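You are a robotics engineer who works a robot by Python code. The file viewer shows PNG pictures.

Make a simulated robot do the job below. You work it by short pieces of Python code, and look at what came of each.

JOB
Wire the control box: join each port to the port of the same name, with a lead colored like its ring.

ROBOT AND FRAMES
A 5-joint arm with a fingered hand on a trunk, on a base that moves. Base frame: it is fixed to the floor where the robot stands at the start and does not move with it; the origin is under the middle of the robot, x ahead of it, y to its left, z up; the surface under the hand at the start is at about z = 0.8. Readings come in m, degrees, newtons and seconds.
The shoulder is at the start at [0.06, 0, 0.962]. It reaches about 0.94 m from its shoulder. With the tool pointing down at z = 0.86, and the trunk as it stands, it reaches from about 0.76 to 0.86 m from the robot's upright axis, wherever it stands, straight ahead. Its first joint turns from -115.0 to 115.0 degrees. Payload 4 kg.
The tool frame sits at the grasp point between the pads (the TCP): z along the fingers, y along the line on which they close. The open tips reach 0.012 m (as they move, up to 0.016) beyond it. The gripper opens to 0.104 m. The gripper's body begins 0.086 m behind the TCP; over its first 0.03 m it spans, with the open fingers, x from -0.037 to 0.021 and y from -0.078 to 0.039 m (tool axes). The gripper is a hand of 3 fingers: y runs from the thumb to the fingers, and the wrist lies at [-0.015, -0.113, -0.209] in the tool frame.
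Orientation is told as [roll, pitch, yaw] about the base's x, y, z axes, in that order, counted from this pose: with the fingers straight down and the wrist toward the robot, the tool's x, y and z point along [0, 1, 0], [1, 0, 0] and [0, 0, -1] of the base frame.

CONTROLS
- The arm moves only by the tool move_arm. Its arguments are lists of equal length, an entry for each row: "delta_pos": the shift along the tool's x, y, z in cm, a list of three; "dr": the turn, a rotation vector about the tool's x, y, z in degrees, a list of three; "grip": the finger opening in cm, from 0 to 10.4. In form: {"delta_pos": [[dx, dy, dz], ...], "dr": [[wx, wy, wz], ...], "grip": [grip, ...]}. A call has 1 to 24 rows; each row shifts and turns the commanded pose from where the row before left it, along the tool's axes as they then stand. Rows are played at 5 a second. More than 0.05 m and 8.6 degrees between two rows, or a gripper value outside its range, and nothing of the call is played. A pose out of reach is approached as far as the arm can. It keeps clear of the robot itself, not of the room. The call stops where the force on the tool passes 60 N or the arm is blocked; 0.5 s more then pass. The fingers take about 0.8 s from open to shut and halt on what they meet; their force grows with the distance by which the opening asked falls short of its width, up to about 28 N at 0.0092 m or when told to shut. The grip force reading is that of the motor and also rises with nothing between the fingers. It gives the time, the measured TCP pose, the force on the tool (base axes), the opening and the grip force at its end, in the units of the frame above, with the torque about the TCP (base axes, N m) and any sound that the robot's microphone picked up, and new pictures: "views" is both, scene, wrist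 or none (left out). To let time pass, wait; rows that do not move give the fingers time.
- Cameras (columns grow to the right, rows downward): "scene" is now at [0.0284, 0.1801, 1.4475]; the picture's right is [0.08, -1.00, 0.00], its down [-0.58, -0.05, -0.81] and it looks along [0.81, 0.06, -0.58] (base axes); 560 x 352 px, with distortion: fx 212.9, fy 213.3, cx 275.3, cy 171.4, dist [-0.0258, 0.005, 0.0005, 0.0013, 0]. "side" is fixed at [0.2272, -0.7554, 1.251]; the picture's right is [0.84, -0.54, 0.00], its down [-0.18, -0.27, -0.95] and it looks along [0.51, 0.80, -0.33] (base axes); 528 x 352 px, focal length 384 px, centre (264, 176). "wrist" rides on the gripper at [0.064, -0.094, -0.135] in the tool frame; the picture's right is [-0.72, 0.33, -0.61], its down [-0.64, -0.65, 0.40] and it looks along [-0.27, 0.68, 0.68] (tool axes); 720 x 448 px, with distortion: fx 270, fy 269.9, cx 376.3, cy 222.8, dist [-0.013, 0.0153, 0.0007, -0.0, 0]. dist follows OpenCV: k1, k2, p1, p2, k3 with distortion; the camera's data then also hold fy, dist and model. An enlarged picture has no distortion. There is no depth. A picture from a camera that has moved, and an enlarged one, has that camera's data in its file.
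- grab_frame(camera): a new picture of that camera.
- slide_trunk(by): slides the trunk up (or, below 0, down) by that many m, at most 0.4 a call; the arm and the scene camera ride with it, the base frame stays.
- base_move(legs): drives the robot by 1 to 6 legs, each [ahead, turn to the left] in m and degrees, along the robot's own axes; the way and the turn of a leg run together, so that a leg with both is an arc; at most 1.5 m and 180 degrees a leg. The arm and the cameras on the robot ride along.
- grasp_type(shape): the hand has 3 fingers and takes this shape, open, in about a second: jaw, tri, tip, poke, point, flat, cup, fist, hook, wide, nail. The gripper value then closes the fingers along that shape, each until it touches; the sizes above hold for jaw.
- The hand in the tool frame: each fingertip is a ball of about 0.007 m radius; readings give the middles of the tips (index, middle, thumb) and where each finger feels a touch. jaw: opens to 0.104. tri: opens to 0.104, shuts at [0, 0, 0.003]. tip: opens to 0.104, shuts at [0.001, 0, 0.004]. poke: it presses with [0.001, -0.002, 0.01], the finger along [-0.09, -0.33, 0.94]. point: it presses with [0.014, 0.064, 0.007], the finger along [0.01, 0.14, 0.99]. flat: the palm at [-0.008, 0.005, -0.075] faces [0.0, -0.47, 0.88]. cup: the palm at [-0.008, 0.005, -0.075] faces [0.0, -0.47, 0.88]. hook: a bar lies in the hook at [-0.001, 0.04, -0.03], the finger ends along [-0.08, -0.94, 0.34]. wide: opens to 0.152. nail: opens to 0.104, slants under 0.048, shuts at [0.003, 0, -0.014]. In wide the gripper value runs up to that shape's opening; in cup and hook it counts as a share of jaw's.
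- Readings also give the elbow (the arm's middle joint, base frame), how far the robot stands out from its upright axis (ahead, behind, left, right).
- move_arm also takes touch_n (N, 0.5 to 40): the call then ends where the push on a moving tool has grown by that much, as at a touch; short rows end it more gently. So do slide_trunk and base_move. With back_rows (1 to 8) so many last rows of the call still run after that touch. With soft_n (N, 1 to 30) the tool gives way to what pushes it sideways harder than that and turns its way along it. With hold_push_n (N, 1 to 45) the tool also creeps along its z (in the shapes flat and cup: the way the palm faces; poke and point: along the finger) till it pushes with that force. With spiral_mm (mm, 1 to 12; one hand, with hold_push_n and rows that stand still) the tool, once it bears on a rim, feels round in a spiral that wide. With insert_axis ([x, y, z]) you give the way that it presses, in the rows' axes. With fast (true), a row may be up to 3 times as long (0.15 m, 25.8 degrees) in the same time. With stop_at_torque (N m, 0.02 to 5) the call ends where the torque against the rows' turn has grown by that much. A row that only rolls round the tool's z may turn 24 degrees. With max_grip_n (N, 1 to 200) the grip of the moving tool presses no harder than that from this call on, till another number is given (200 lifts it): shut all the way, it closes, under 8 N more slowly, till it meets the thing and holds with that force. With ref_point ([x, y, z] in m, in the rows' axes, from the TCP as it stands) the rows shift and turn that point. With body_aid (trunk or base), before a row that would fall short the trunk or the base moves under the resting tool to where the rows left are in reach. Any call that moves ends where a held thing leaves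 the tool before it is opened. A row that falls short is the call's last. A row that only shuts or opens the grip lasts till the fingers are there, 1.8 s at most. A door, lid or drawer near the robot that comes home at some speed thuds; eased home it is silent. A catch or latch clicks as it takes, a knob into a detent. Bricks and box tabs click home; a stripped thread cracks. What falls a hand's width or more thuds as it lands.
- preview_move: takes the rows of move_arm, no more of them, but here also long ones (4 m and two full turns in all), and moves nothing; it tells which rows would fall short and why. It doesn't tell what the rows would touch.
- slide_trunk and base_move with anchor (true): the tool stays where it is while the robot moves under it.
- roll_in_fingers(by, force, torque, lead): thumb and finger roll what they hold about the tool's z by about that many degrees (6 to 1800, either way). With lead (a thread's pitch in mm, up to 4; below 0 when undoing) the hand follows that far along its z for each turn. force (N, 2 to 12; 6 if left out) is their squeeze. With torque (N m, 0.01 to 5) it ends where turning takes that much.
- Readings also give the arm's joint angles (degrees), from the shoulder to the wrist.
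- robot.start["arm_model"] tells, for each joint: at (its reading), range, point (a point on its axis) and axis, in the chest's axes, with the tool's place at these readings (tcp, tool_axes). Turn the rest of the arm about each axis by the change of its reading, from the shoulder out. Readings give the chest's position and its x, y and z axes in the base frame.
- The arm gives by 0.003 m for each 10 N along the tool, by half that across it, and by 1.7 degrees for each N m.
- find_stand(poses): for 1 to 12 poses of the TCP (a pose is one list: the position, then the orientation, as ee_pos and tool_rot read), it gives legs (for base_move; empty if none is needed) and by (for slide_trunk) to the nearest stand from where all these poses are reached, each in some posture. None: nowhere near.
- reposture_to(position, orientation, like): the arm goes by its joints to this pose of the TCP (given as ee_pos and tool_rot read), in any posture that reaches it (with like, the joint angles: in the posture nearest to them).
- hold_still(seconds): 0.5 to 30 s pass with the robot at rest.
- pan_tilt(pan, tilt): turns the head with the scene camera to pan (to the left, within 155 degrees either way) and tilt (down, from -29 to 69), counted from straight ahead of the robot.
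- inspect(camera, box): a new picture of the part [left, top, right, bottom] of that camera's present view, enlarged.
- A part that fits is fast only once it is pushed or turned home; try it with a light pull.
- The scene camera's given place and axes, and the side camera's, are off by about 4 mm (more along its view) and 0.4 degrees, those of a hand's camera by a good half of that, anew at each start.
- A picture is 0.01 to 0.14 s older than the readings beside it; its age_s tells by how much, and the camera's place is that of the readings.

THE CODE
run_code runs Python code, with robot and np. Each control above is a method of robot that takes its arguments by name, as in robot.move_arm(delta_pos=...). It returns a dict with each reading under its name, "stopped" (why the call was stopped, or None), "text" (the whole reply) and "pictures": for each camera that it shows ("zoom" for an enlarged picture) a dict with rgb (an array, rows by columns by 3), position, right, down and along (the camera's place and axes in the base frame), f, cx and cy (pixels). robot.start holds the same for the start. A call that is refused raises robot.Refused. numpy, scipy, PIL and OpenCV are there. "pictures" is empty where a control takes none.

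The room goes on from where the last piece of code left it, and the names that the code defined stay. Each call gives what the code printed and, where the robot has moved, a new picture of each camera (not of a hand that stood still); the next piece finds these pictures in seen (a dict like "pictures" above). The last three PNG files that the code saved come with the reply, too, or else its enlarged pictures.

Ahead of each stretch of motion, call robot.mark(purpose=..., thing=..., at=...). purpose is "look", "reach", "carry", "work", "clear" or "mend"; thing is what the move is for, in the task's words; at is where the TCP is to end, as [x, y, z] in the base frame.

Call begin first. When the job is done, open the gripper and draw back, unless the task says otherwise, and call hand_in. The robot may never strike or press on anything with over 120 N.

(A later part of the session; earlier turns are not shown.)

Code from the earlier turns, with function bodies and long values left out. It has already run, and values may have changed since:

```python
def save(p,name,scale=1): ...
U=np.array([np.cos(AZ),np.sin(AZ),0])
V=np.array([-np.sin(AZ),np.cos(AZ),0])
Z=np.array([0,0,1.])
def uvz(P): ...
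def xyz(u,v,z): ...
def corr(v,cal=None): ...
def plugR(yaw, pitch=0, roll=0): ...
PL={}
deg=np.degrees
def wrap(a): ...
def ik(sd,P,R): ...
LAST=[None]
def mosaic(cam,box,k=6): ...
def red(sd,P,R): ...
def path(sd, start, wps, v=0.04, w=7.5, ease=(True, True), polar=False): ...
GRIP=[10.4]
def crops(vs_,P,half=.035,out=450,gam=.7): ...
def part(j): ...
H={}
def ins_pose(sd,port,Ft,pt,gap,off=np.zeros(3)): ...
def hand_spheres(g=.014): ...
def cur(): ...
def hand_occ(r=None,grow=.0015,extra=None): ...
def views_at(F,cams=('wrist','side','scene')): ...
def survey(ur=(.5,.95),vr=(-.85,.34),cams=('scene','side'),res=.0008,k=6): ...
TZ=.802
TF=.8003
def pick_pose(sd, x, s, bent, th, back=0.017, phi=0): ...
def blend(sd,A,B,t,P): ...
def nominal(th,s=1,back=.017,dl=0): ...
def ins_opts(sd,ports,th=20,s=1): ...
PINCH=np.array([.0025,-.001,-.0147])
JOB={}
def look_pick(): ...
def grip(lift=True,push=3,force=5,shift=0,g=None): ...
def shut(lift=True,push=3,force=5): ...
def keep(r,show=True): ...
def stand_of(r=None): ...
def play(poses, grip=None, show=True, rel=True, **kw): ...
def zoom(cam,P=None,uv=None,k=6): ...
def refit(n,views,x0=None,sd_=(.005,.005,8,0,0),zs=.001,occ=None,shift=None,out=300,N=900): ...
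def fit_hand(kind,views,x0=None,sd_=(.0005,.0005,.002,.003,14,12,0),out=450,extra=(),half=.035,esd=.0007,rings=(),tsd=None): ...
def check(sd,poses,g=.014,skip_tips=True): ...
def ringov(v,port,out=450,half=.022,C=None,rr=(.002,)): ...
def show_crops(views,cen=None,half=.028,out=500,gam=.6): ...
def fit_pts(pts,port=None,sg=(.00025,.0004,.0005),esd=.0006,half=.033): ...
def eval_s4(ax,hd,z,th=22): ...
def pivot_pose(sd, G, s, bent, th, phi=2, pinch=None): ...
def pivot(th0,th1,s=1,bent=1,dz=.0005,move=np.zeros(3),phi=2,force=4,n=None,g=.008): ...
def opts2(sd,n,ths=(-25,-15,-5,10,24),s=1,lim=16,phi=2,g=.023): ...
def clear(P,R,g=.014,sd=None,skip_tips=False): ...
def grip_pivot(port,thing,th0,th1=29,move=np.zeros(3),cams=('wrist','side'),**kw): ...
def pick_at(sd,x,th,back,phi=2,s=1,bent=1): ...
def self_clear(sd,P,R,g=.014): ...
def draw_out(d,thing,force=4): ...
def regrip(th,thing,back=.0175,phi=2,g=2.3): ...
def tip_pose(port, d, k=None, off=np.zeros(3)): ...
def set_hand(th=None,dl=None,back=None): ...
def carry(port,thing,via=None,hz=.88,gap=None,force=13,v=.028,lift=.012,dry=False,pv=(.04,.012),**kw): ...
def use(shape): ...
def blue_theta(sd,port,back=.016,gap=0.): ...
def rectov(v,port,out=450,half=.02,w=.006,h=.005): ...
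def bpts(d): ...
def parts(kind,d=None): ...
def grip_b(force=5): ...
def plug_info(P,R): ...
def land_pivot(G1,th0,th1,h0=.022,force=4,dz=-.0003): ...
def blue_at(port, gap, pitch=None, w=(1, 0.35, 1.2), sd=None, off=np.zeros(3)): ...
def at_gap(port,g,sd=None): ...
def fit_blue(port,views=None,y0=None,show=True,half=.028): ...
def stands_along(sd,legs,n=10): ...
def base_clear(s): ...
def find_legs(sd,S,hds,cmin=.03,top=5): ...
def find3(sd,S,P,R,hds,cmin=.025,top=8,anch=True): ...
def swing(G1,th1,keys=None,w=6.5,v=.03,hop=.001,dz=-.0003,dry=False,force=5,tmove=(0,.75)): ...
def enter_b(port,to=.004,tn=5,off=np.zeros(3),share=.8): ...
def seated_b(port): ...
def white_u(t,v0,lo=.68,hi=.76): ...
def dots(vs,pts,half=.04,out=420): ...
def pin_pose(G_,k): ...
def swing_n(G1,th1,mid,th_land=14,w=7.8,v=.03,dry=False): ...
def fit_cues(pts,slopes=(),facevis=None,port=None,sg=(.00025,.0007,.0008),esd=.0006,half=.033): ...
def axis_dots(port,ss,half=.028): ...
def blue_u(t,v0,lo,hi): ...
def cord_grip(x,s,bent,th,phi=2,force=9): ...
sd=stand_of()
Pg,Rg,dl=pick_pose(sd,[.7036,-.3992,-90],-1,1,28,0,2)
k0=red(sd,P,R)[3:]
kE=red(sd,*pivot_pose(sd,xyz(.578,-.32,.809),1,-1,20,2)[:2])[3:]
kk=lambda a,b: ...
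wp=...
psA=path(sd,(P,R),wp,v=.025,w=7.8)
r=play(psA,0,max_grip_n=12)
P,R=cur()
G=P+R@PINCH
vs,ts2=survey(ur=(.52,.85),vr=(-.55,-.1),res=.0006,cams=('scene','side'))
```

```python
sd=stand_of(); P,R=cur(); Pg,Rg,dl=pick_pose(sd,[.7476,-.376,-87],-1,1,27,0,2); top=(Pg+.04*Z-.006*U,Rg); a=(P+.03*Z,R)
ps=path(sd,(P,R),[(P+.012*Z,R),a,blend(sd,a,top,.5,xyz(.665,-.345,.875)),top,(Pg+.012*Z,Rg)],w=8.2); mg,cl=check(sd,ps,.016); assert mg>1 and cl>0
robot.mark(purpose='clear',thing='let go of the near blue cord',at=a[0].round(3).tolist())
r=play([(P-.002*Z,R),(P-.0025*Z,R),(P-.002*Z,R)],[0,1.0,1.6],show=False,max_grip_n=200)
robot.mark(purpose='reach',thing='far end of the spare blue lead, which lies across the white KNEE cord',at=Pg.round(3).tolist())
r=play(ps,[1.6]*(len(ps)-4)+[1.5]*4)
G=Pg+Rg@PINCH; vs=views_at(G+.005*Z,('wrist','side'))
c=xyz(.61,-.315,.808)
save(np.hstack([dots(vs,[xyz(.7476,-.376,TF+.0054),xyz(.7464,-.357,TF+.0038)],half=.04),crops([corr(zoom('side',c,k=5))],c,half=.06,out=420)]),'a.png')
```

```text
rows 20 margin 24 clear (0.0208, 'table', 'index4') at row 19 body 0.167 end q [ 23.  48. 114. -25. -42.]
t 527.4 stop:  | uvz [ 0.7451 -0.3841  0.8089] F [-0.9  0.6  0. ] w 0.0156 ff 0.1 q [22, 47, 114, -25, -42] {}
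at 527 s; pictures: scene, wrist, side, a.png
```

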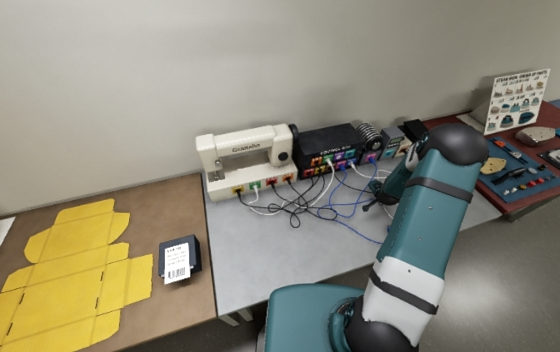

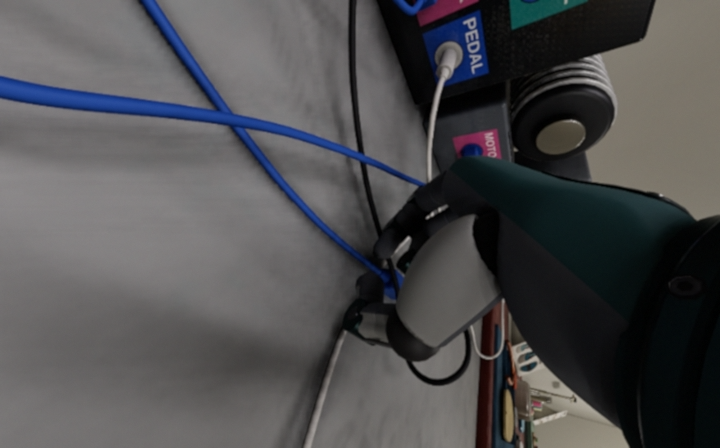

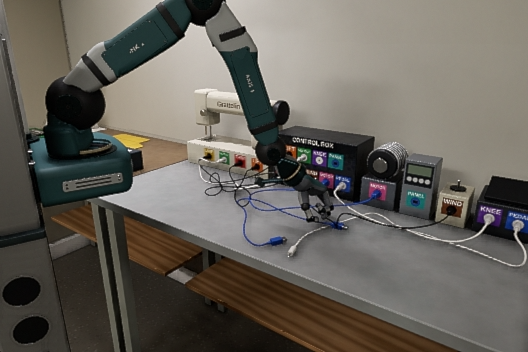

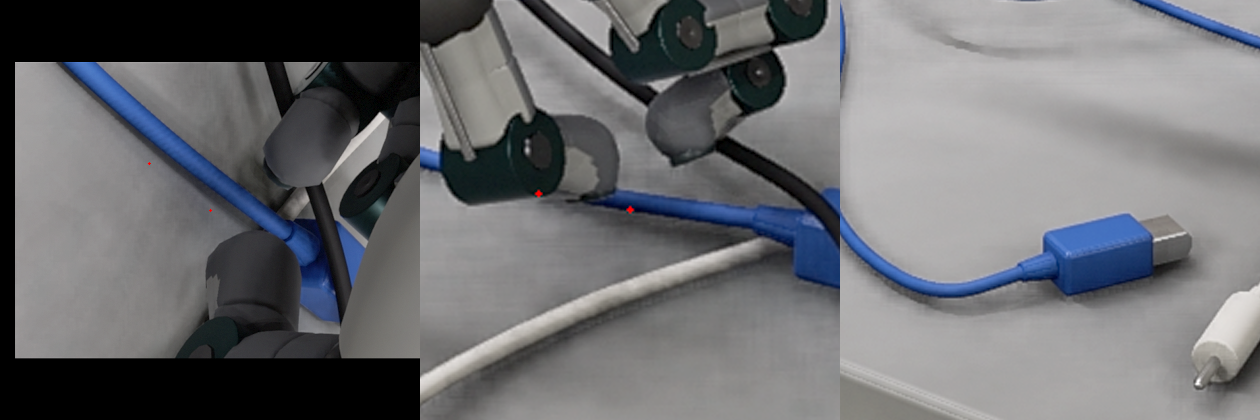

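```python
from scipy import ndimage as ndi
def blue_depth(v):
    x=v.rgb.astype(float); m=(x[...,2]-x[...,0])/(x.sum(2)+30)>.15; return ndi.distance_transform_edt(m)-ndi.distance_transform_edt(~m)
Ds=[blue_depth(v) for v in vs]
for v0 in (-.36,-.37,-.378):
    best=[]
    for u in np.arange(.738,.762,.0003):
        for h in np.arange(.001,.012,.0003):
            X=xyz(u,v0,TF+h); s=[ndi.map_coordinates(D,v.proj(X)[::-1,None],order=1)[0]/v.f*np.linalg.norm(X-v.c) for D,v in zip(Ds,vs)]; best.append((sum(s),u,h))
    b=max(best); print(v0,np.round(b,4))
c=xyz(.605,-.33,TZ+.006); v2=[corr(zoom('side',c,k=6))]
im=refit('b2a',v2,x0=[.615,-.335,-20,TZ,0],sd_=(.012,.012,20,0,0),N=3000,out=400); save(im,'a.png')
```

```text
-0.36 [-0.0015  0.7542  0.001 ]
-0.37 [0.0039 0.7539 0.0034]
-0.378 [0.0039 0.7545 0.0043]
b2a [  0.6077  -0.3478 -30.5136   0.802    0.3832] [('side', 200, 0.86)] moved [ -7.3 -12.8]
at 527 s; pictures: a.png
```

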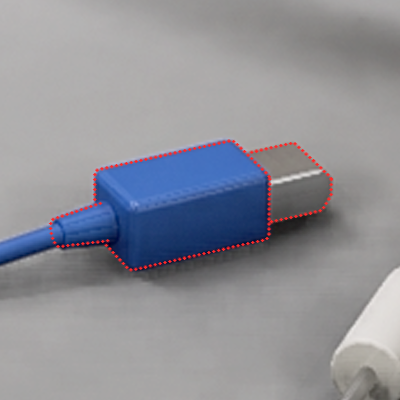

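```python
sd=stand_of(); Pg,Rg,dl=pick_pose(sd,[.7545,-.381,-86],-1,1,27,0,2); P,R=cur()
ps=[(Pg+h*1e-3*Z+(P-Pg)*[1,1,0]*k,Rg) for h,k in ((11.5,.6),(10,.2),(7.5,0),(5,0),(3,0),(1.3,0),(0,0),(-1.5,0),(-3,0),(-4.5,0))]
r=play(ps,1.4,show=False,touch_n=3); P,R=cur(); tz=(P+np.array(r['fingertips'])@R.T)[[0,2],2]; print('down:',(r['stopped'] or 'no touch')[:20],tz.round(4),r.get('touch'),(uvz(P-Pg)*1e3).round(1),r['force'])
if tz[0]<.8095:
    r=keep(robot.move_arm(delta_pos=[[0,0,0]],dr=[[0,0,0]],grip=[0],max_grip_n=9,hold_push_n=3,insert_axis=(R.T@-Z).round(4).tolist())); GRIP[0]=0; print(r['fingertips'])
P,R=cur(); G=P+R@PINCH
save(np.hstack([crops([corr(zoom('side',G,k=6))],G,half=.05,out=600,gam=.7),crops([corr(zoom('wrist',G,k=4))],G,half=.035,out=600,gam=.6)]),'a.png')
```

```text
down: stopped in row 10: t [0.8081 0.8095] [[0.0068, 0.0096, -0.0063], None, None] [ 1.  -0.8  0.2] [0.0, 0.0, 1.4]
t 531.1 stop:  | uvz [ 0.7551 -0.3906  0.7979] F [1.7 0.9 2.8] w 0.0 ff 8.8 q [22, 50, 112, -24, -42] {'touch': [[0.0066, 0.0014, -0.0062], None, None]}
[[0.0038, 0.0053, -0.0131], [-0.009, -0.0045, -0.0465], [0.0027, -0.0077, -0.0143]]
at 531 s; pictures: scene, wrist, side, a.png
```

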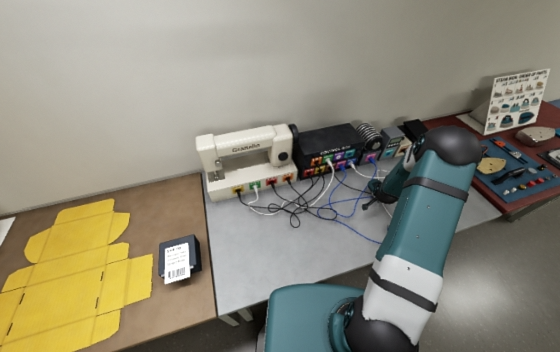

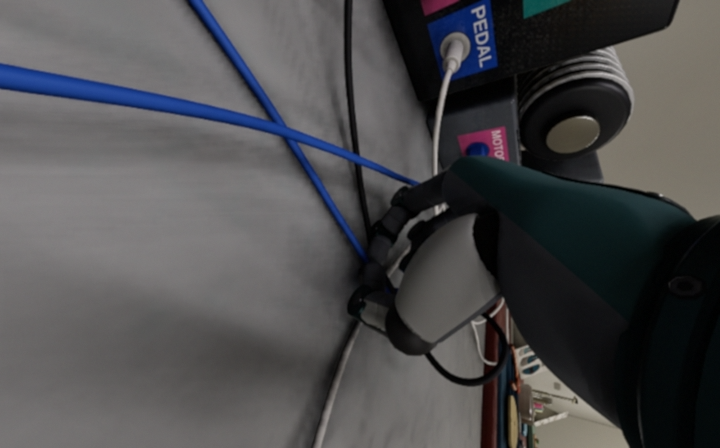

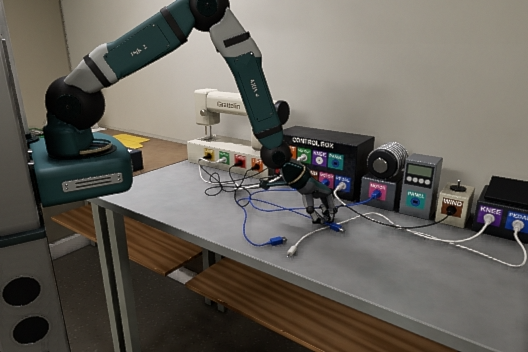

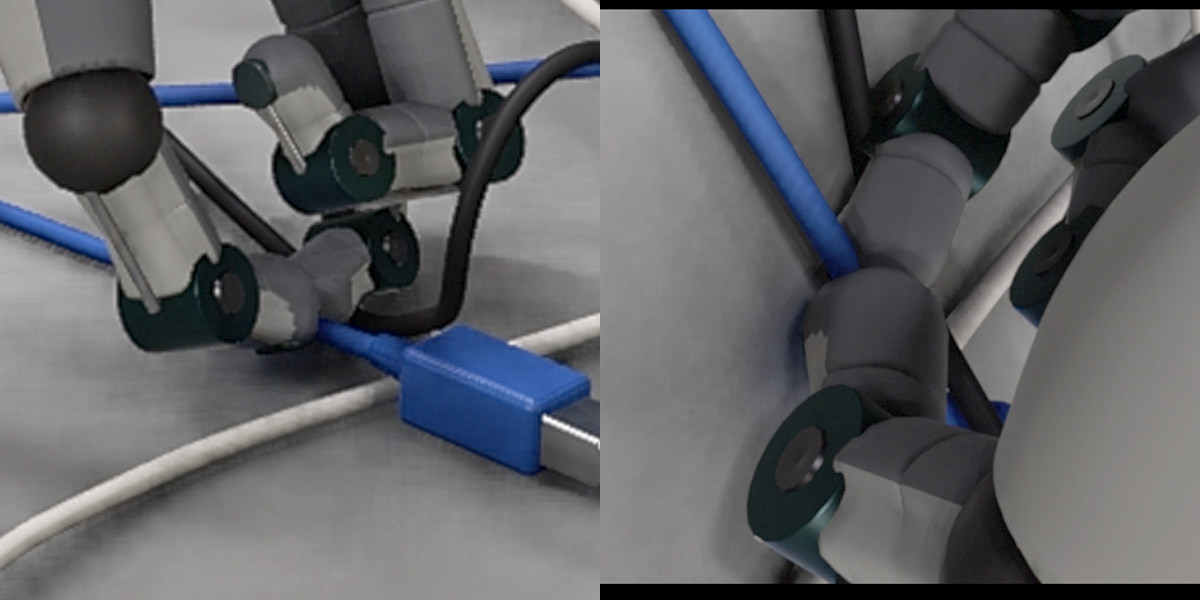

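```python
sd=stand_of(); P,R=cur(); G=P+R@PINCH; k0=red(sd,P,R)[3:]; GE=xyz(.62,-.268,.812)
oE=pivot_pose(sd,GE,1,-1,9,2); kE=red(sd,*oE[:2])[3:]; print(kE,wrap(oE[2]+180)); kk=lambda a,b:np.array([k0[0]+(kE[0]-k0[0])*a,k0[1]+(kE[1]-k0[1])*b])
robot.mark(purpose='carry',thing='far blue plug, off the white KNEE cord to clear table',at=oE[0].round(3).tolist())
ps=path(sd,(P,R),[pin_pose(G+.008*Z+.002*V-.003*U,k0),pin_pose(xyz(.728,-.352,.834),kk(.12,.12))],v=.014,w=6); check(sd,ps,.004)
r=play(ps,0,max_grip_n=12); print(r['fingertips'])
P,R=cur(); G=P+R@PINCH
save(np.hstack([crops([corr(zoom('side',G-.02*V,k=4))],G-.02*V,half=.08,out=600,gam=.7)]),'a.png')
```

```text
[ -35.9705 -164.5611] 33.761946952509646
rows 7 margin 31 clear (0.0144, 'table', 'index4') at row 0 body 0.170 end q [ 21.  43. 116. -12. -56.]
t 533.2 stop:  | uvz [ 0.7263 -0.3626  0.8212] F [-0.1  0.7 -0.6] w 0.0 ff 5.3 q [21, 43, 116, -12, -56] {}
  err mm [ 0.4 -1.4 -1.2] deg [-0.07 -0.07  0.06]
[[0.0041, 0.0048, -0.0128], [-0.0095, -0.0028, -0.0584], [0.0027, -0.0077, -0.0143]]
at 533 s; pictures: scene, wrist, side, a.png
```

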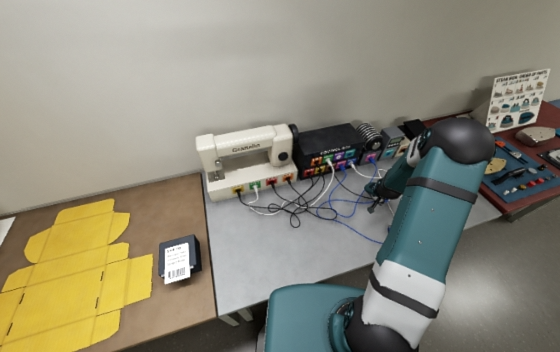

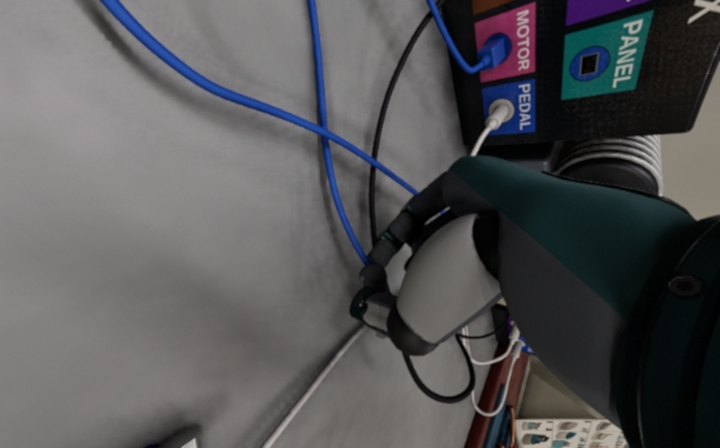

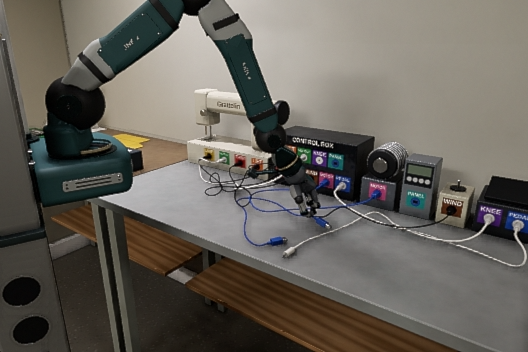

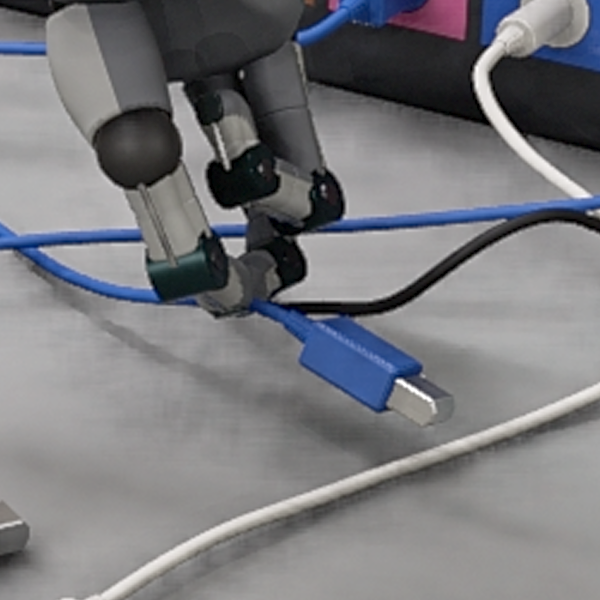

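```python
P,R=cur()
wp=[pin_pose(xyz(.695,-.305,.846),kk(.42,.44)),pin_pose(xyz(.66,-.255,.84),kk(.78,.82)),pin_pose(xyz(.637,-.257,.824),kk(.96,.97)),pin_pose(GE,kE)]
ps=path(sd,(P,R),wp,v=.025,w=7.8); mg,cl=check(sd,ps,.004); assert mg>1 and cl>0
r=play(ps,0,max_grip_n=12); print(r['fingertips'])
P,R=cur(); G=P+R@PINCH
vs,ts2=survey(ur=(.52,.85),vr=(-.55,-.1),res=.0006,cams=('scene','side')); save(np.hstack(ts2),'b.png')
save(np.hstack([crops([corr(zoom('side',G+.02*U,k=5))],G+.02*U,half=.06,out=500,gam=.7)]),'a.png')
```

```text
rows 20 margin 7 clear (0.0152, 'table', 'index4') at row 19 body 0.171 end q [  22.   54.   98.   64. -165.]
t 537.8 stop:  | uvz [ 0.6194 -0.2666  0.7973] F [-0.4  0.4 -0.1] w 0.0 ff 5.7 q [22, 53, 98, 64, -165] {}
[[0.0041, 0.0048, -0.0128], [-0.0095, -0.0028, -0.0584], [0.0027, -0.0077, -0.0143]]
at 538 s; pictures: scene, wrist, side, b.png, a.png
```

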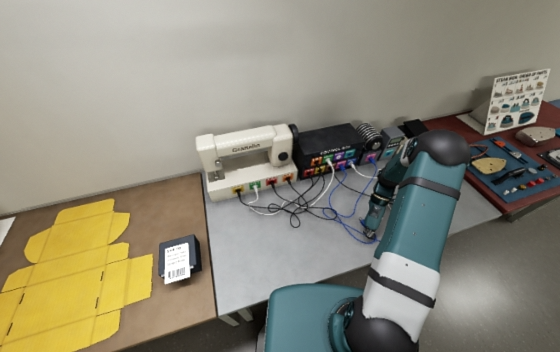

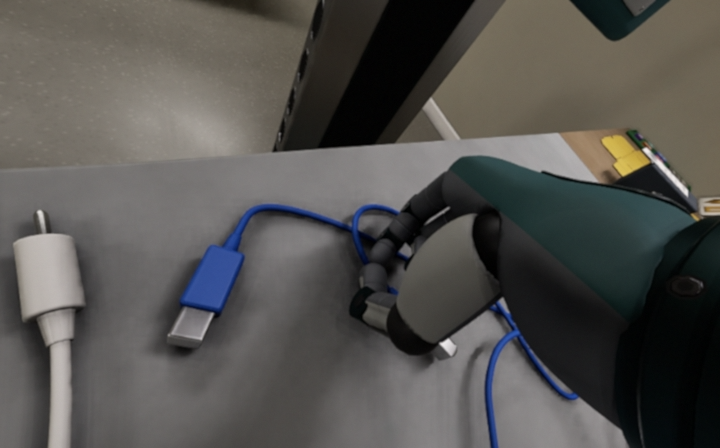

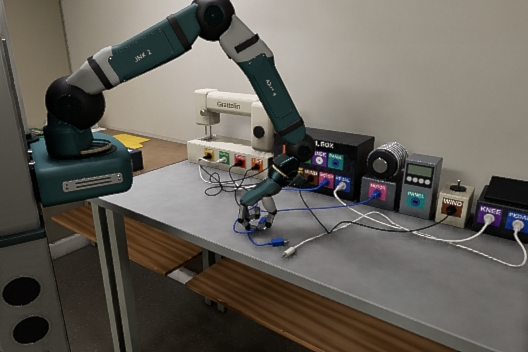

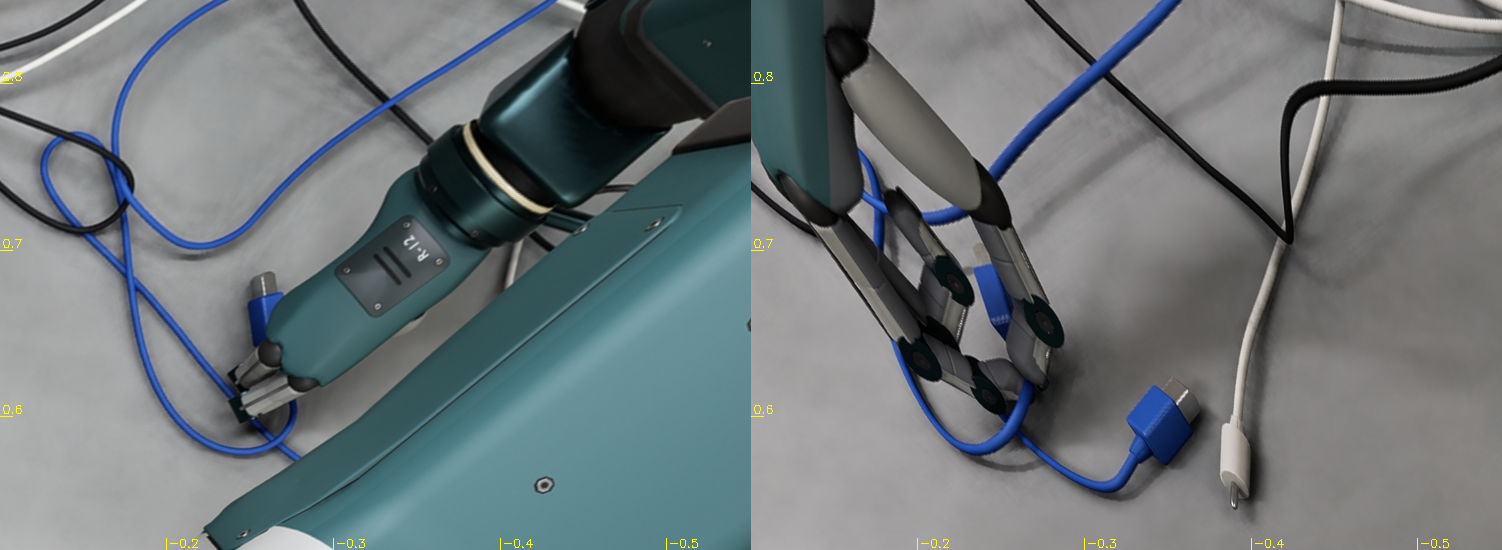

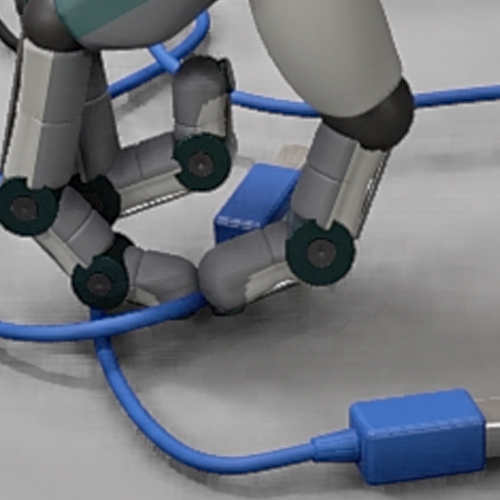

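```python
c=xyz(.59,-.37,TZ+.006); v2=[corr(zoom('side',c,k=6)),corr(mosaic('wrist',[0,160,280,400],3))]
im1=refit('w2b',v2,x0=[.567,-.389,178,TZ,0],sd_=(.005,.005,8,0,0),N=2000,out=300)
im2=refit('b2a',v2,sd_=(.003,.003,5,0,0),N=1000,out=300); save(np.hstack([im1,im2]),'a.png')
def plug_clear(n,P,R,g):
    x=PL[n]; B=plugR(x[2]); F=xyz(x[0],x[1],TF+.0065); Hs=hand_spheres(g); q=(P+Hs[:,:3]@R.T-F)@B; best=(9,)
    for b in ((-.0272,0,-.0075,.0075,-.0065,.0065),(0,.013,-.0058,.0058,-.004,.004),(-.038,-.027,-.003,.003,-.003,.003)):
        b=np.array(b).reshape(3,2); d=np.linalg.norm(np.maximum(0,np.maximum(b[:,0]-q,q-b[:,1])),axis=1)-Hs[:,3]; j=np.argmin(d); best=min(best,(round(float(d[j]),4),part(j)))
    return best
for th in (12,18,24,28):
    for g,sh in ((.023,0),(.020,.002),(.018,.002)):
        o=pick_pose(sd,PL['w2b'],1,-1,th,.0175,2); y=o[1][:,1]*[1,1,0]; print(th,g,'dl %.0f'%o[2],round(ik(sd,*o[:2])['mg']),plug_clear('b2a',o[0]-sh*y,o[1],g))
```

```text
w2b [  0.5593  -0.3897 178.734    0.8018   1.4526] [('side', 143, 0.69), ('wrist', 305, 0.23)] moved [-7.7 -0.7]
b2a [  0.604   -0.3545 -40.5993   0.8014  -0.1298] [('side', 202, 0.81), ('wrist', 241, 0.68)] moved [-3.7 -6.7]
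12 0.023 dl 16 12 (0.0038, 'middle6')
12 0.02 dl 16 12 (0.0041, 'middle6')
12 0.018 dl 16 12 (0.0041, 'middle6')
18 0.023 dl 10 22 (0.0011, 'middle6')
18 0.02 dl 10 22 (0.0013, 'middle6')
18 0.018 dl 10 22 (0.0013, 'middle6')
24 0.023 dl 4 30 (-0.0014, 'middle6')
24 0.02 dl 4 30 (-0.0012, 'middle6')
24 0.018 dl 4 30 (-0.0012, 'middle6')
28 0.023 dl 0 27 (-0.0023, 'middle6')
28 0.02 dl 0 27 (-0.0017, 'middle6')
28 0.018 dl 0 27 (-0.0017, 'middle6')
at 538 s; pictures: a.png
```

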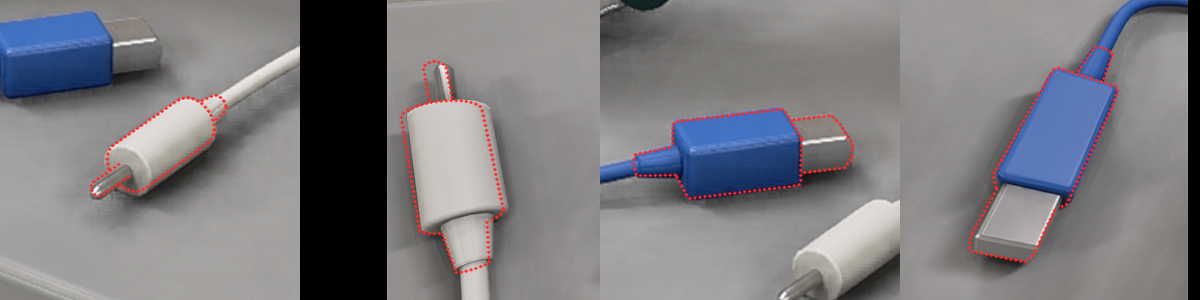

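```python
for th in (-5,0,5,10,17): ins_opts(sd,['cKNEE'],th=th)
PL['w2b'][:3]=[.5597,-.3893,178.5]
sd=stand_of(); P,R=cur(); JOB.update(n='w2b',mode=(1,-1,17,.0175,2)); Pg,Rg,dl=pick_pose(sd,PL['w2b'],*JOB['mode']); top=(Pg+.035*Z,Rg); a=(P+.03*Z,R)
ps=path(sd,(P,R),[(P+.012*Z,R),a,blend(sd,a,top,.5,(a[0]+top[0])/2+.012*Z),top,(Pg+.010*Z,Rg)],v=.03,w=8.2); mg,cl=check(sd,ps,.022); assert mg>1 and cl>0
robot.mark(purpose='clear',thing='let go of the far blue cord',at=a[0].round(3).tolist())
r=play([(P-.002*Z,R),(P-.0025*Z,R),(P-.002*Z,R)],[0,1.0,1.6],show=False,max_grip_n=200)
robot.mark(purpose='reach',thing='free plug of the white KNEE lead',at=Pg.round(3).tolist())
r=play(ps,[1.6]*4+[2.2]*(len(ps)-4)); im=look_pick(); save(im,'a.png')
vs,ts2=survey(ur=(.52,.95),vr=(-.8,-.1),res=.0007,cams=('scene','side')); save(np.vstack(ts2),'b.png')
```

```text
cKNEE s+1 mg48 D0.645 q[8, 60, 57, 67, 57] roll39 (-0.0093, 'cbox', 'index9')
  cKNEE s+1 mg56 D0.625 q[8, 56, 65, 59, 60] roll37 (-0.0037, 'cbox', 'index9')
  cKNEE s+1 mg64 D0.606 q[8, 53, 72, 51, 63] roll35 (0.0021, 'cbox', 'index9')
  cKNEE s+1 mg68 D0.586 q[8, 50, 78, 43, 66] roll33 (0.0066, 'cbox', 'index6')
  cKNEE s+1 mg61 D0.560 q[8, 47, 86, 32, 70] roll30 (0.009, 'cbox', 'index4')
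rows 9 margin 7 clear (0.0208, 'table', 'middle3') at row 8 body 0.189 end q [  36.   64.   74.   80. -152.]
t 541.8 stop:  | uvz [ 0.5742 -0.3891  0.8036] F [0.1 1.1 0.5] w 0.0217 ff 0.0 q [36, 64, 74, 80, -152] {}
w2b [  0.5598  -0.39   178.6383   0.802    1.4701] [('wrist', 152, 0.61)] moved [ 0.1 -0.7]
to go mm [ 1.2 -1.1 -9.6] dl 11 turn 0.2
at 542 s; pictures: scene, wrist, side, a.png, b.png
```

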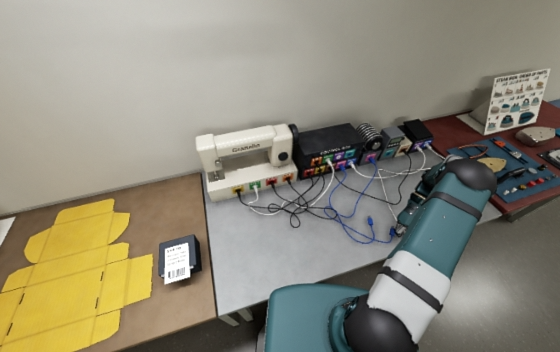

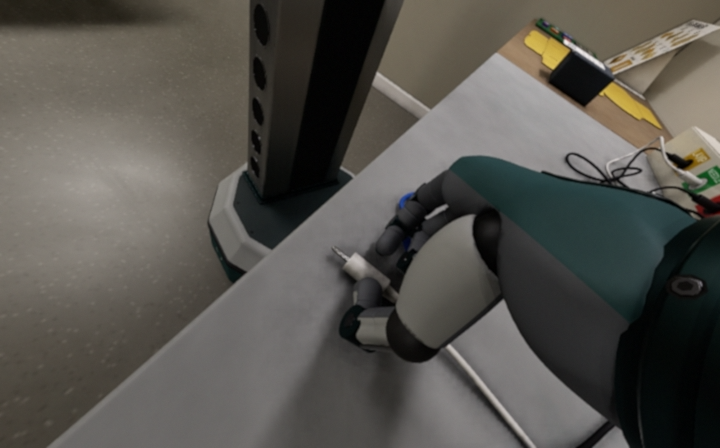

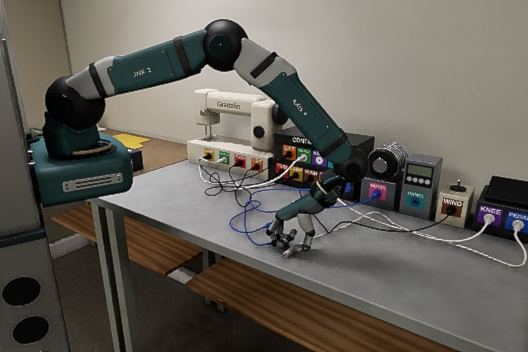

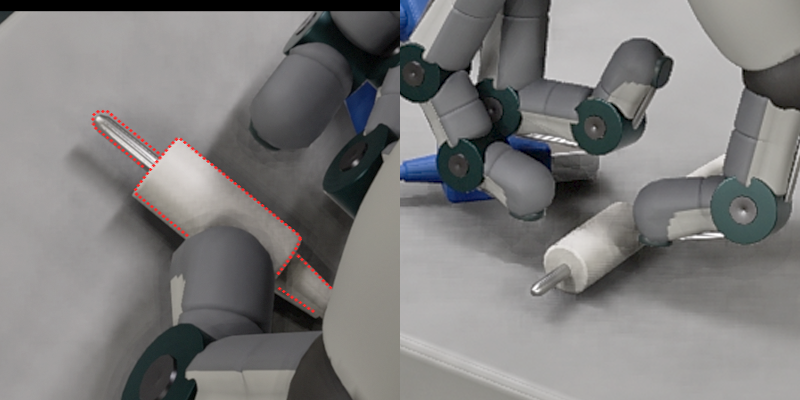

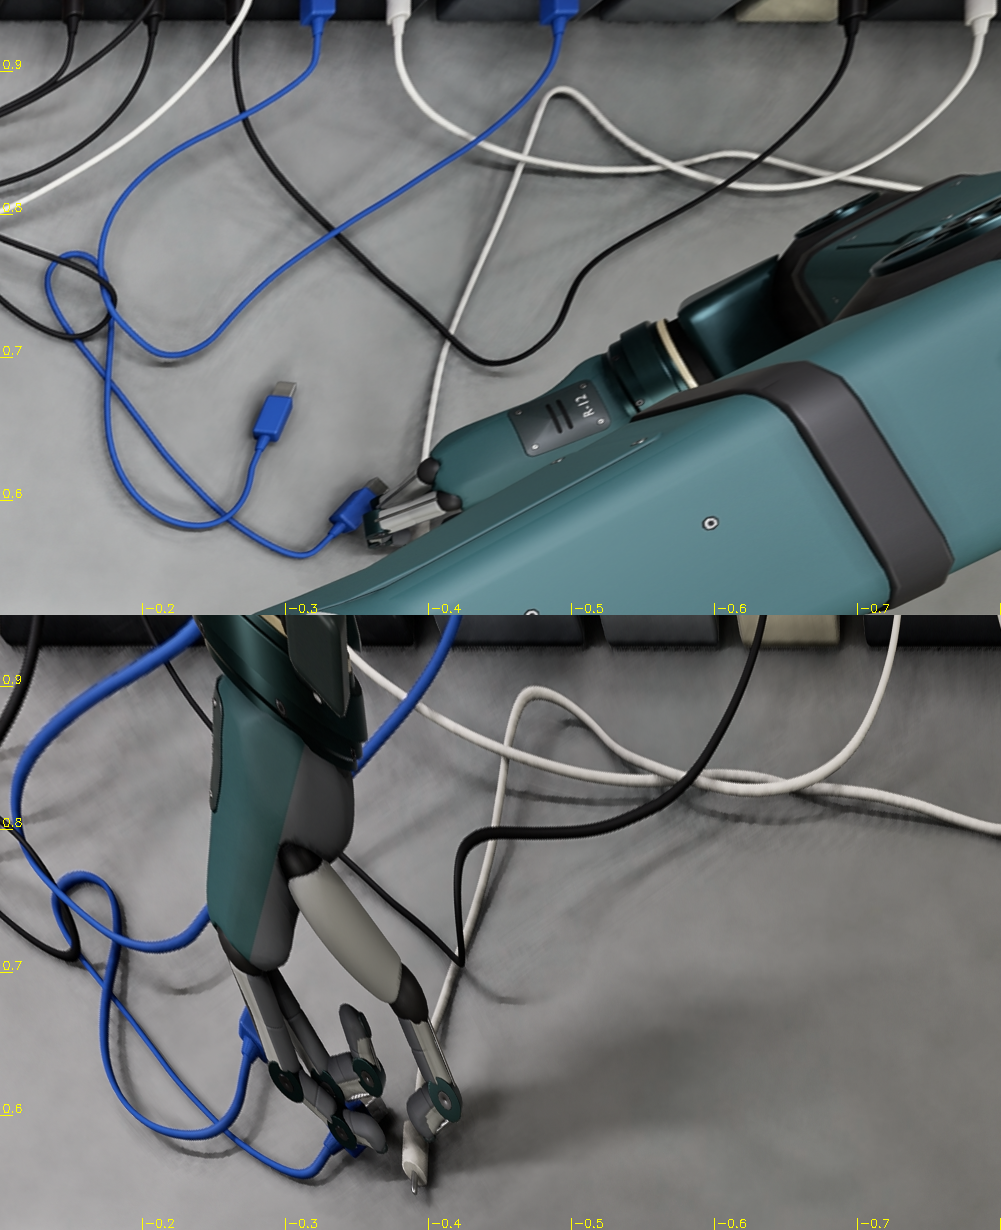

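```python
a=grip(push=4,lift=False); r=LAST[0]; print(r['fingertips'])
if .006<r['gripper_width']<.014 and r['finger_force']>3:
    robot.mark(purpose='carry',thing='white plug to the control box KNEE port',at=ins_pose(stand_of(),'cKNEE',*nominal(20,1),.022)[0].round(3).tolist())
    r=pivot(17,29,bent=-1,move=-.016*V+.003*U); print(r['fingertips'])
    H['x'][:3]=0; H['x'][3]=.018; H['x'][4]=27; H['x'][5]=2
    P,R=cur(); JOB['views']=views_at(P+R@PINCH,('wrist','side')); JOB['port']=None
    a=np.hstack([a,fit_hand('w',JOB['views'],sd_=(.0005,.0005,.002,.003,10,10,0),out=400)]); print(plug_info(*cur()))
save(a,'a.png')
```

```text
down: stopped in row 4: th tips z [0.8113 0.8134] off [-0.  -0.1  3.9] [None, [-0.0146, 0.0319, -0.0224], None]
t 544.9 stop:  | uvz [ 0.5751 -0.3904  0.7976] F [-0.5  0.6  3. ] w 0.0072 ff 5.6 q [36, 65, 73, 80, -152] {'touch': [[0.002, 0.0039, -0.0095], None, [0.0, -0.0081, -0.0093]]}
in hand: off [-0.6 -3.5] back 17.4 th 17.0 dl 5.8 roll -0.0 [('wrist', 143, 0.59)] e [-0.  0.  0.]
[[0.003, 0.0093, -0.0142], [-0.0091, -0.0045, -0.0533], [0.0027, -0.014, -0.0157]]
rows 4 margin 23 clear (0.0108, 'table', 'middle3') at row 3 body 0.216 end q [  36.   74.   58.   92. -136.]
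t 546.9 stop:  | uvz [ 0.5754 -0.4065  0.7984] F [0.  0.3 1.4] w 0.0065 ff 4.2 q [36, 74, 58, 92, -136] {'touch': [[-0.0006, 0.0034, -0.0094], None, [0.0008, -0.0087, -0.0094]]}
[[0.0025, 0.0098, -0.0133], [-0.0089, -0.0029, -0.0561], [0.0027, -0.014, -0.0157]]
in hand: off [-0.5 -4.1] back 18.3 th 28.1 dl 1.6 roll -0.0 [('wrist', 142, 0.74), ('side', 121, 0.65)] e [-0.7  0.4 -0.6]
yaw 176 pitch 1 roll 2 low 0.802
at 547 s; pictures: scene, wrist, side, a.png
```

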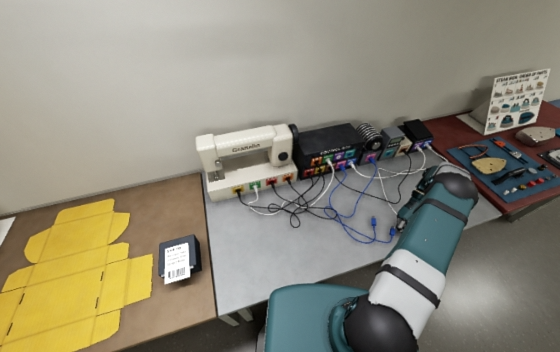

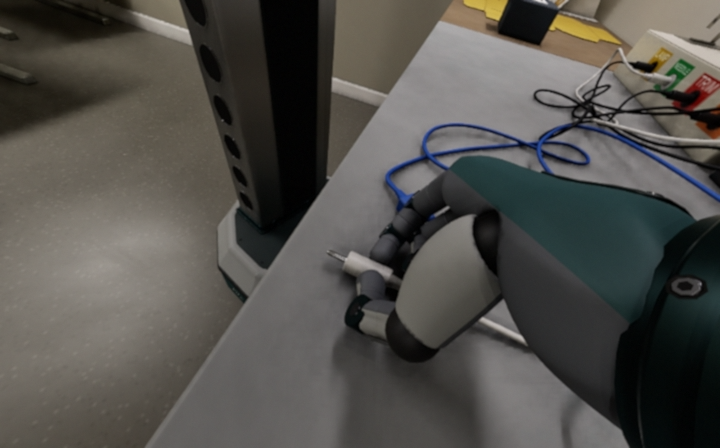

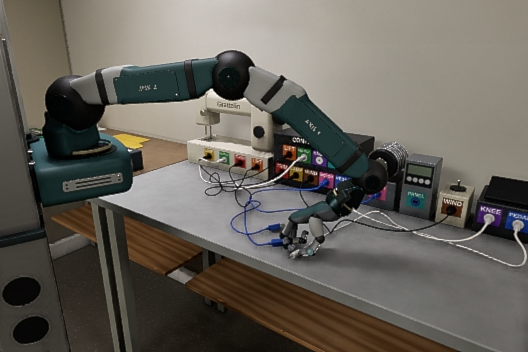

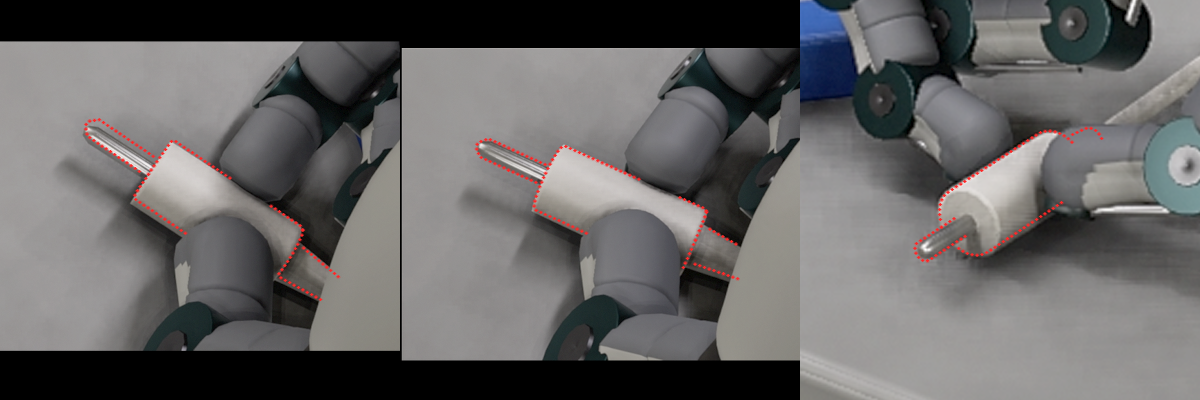

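```python
c=xyz(.60,-.345,TZ+.006); v2=[corr(zoom('scene',c,k=6)),corr(zoom('side',c,k=6))]
im2=refit('b2a',v2,sd_=(.006,.006,15,0,0),N=2500,out=300,occ=hand_occ(grow=.0005)); save(im2,'b.png')
P,R=cur(); F=uvz(P+R@H['F']); q=uvz(R@H['B'][:,0]); PL['w2b'][:3]=[F[0],F[1],deg(np.arctan2(q[1],q[0]))]; JOB['mode']=(1,-1,29,.0175,2)
Pg,Rg,dl=pick_pose(sd,PL['w2b'],*JOB['mode']); print(dl,uvz(Pg-P)*1e3,plug_clear('b2a',Pg,Rg,.018),plug_clear('b2a',Pg-.004*V,Rg,.018))
```

```text
b2a [  0.602   -0.3566 -42.8379   0.8017   0.3618] [('scene', 142, 0.62), ('side', 145, 0.65)] moved [-1.9 -2.1]
1.527038528224484 [-1.0527 -0.9128 -3.724 ] (0.0039, 'middle6') (0.0072, 'middle6')
at 547 s; pictures: b.png
```

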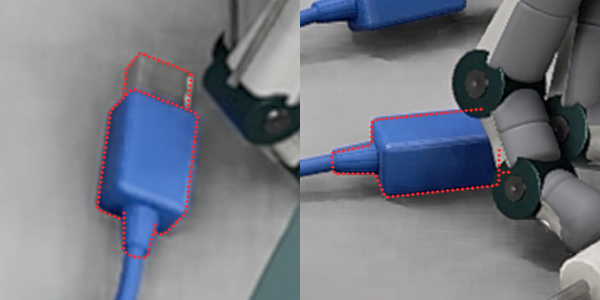

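```python
robot.mark(purpose='mend',thing='white KNEE plug pinched too high: reseat the pinch',at=(Pg-.008*V).round(3).tolist())
P,R=cur(); k=red(sd,P,R)[3:]; G=P+R@PINCH; ps=[pin_pose(G-.004*V,k),pin_pose(G-.008*V,k)]; r=play(ps,0,show=False)
P,R=cur(); F=uvz(P+R@H['F']); q=uvz(R@H['B'][:,0]); PL['w2b'][:3]=[F[0],F[1],deg(np.arctan2(q[1],q[0]))]
r=play([(P,R)],1.9,show=False,max_grip_n=200)
Pg,Rg,dl=pick_pose(sd,PL['w2b'],*JOB['mode']); print(uvz(Pg-cur()[0])*1e3)
r=play([(Pg+h*1e-3*Z,Rg) for h in (2.5,1,0,-1.5,-3,-4.5)],None,show=False,touch_n=2.5); P,R=cur(); tz=(P+np.array(r['fingertips'])@R.T)[[0,2],2]; print('down:',(r['stopped'] or 'no touch')[:20],tz.round(4),r.get('touch'),(uvz(P-Pg)*1e3).round(1))
a=shut(lift=False,push=4,force=5); print(LAST[0]['fingertips'])
P,R=cur(); JOB['views']=views_at(P+R@PINCH,('wrist','side')); H['x'][3]=.018
a=fit_hand('w',JOB['views'],sd_=(.0005,.0005,.002,.003,6,6,0),out=400); print(plug_info(*cur())); save(a,'a.png')
```

```text
[-1.2081 -0.9419 -3.8591]
down: stopped in row 5: th [0.8084 0.8099] [[-0.0021, 0.0199, -0.0071], None, None] [-0.5 -0.1  0.1]
t 551.4 stop:  | uvz [ 0.5752 -0.4157  0.7941] F [1.5 0.9 5.7] w 0.0089 ff 5.1 q [37, 76, 54, 94, -136] {'touch': [[-0.0002, 0.0091, -0.0111], None, [0.0018, -0.0071, -0.014]]}
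in hand: off [-0.2 -0.2] back 16.5 th 32.4 dl -2.8 roll -0.0 [('wrist', 142, 0.77)] e [-0.  0.  0.]
[[0.0032, 0.0102, -0.0147], [-0.0078, -0.0027, -0.0559], [0.0029, -0.0128, -0.0153]]
in hand: off [-1.  -1.2] back 16.7 th 29.7 dl -3.2 roll -0.0 [('wrist', 131, 0.56), ('side', 128, 0.56)] e [-0.7  0.7 -0.4]
yaw -180 pitch -1 roll 2 low 0.801
at 551 s; pictures: scene, wrist, side, a.png
```

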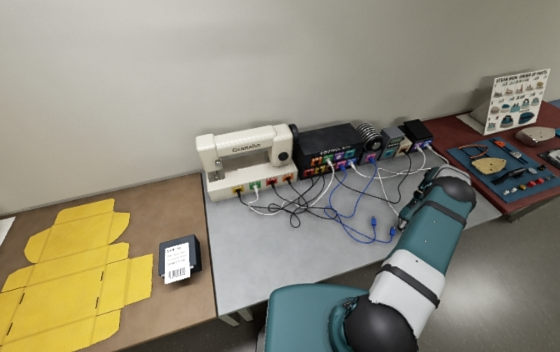

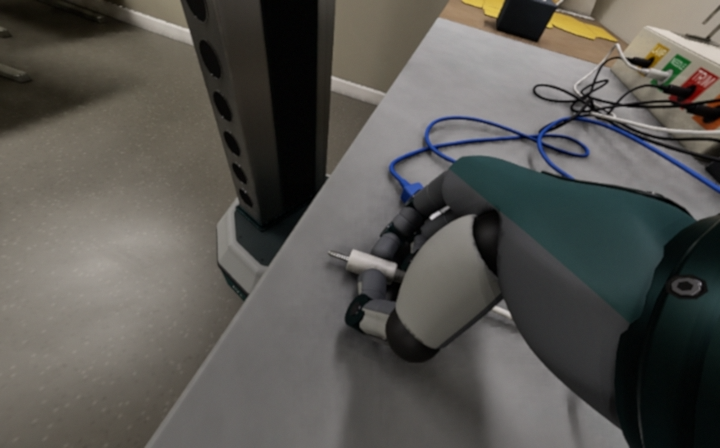

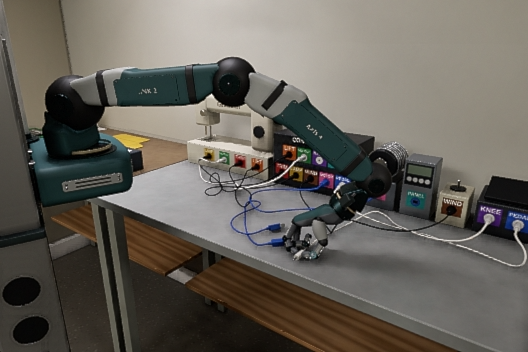

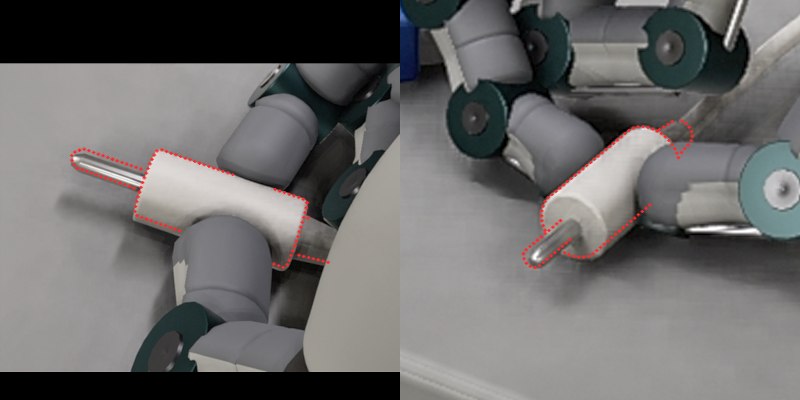

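```python
via=[(xyz(.60,-.425,.87),.16),(xyz(.675,-.405,.915),.5),(xyz(.775,-.335,.93),.84)]
im=carry('cKNEE','white plug to the control box KNEE port',via=via,lift=.014,force=18,pv=(.028,.006),gap=.026); save(im,'a.png')
vs,ts2=survey(ur=(.52,.95),vr=(-.8,-.1),res=.0007,cams=('side',)); save(np.vstack(ts2),'b.png')
```

```text
seated: margin 52 (0.0124, 'cbox', 'thumb4')
rows 32 margin 21 clear (0.0171, 'table', 'middle3') at row 0 body 0.190 end q [  9.  40. 101.  14.  78.]
t 558.6 stop:  | uvz [ 0.8996 -0.263   0.9001] F [ 0.2 -0.2 -0.5] w 0.0052 ff 12.8 q [9, 40, 100, 14, 78] {'touch': [[0.0018, 0.0043, -0.0112], None, [0.0041, -0.0079, -0.0128]]}
ring off by mm [0.4 0.6] quality 1.00; in hand: off [ 0.  -1.8] back 17.3 th 22.3 dl -3.8 roll -0.0 [('wrist', 139, 0.55), ('side', 33, 0.24), ('scene', 57, 0.68)] e [ 0.4 -0.3  0.1]
tip-port uvz mm [-9.8  0.3  4.1] face gap 23.7 yaw -3.0 pitch 6.8
at 559 s; pictures: scene, wrist, side, a.png, b.png
```

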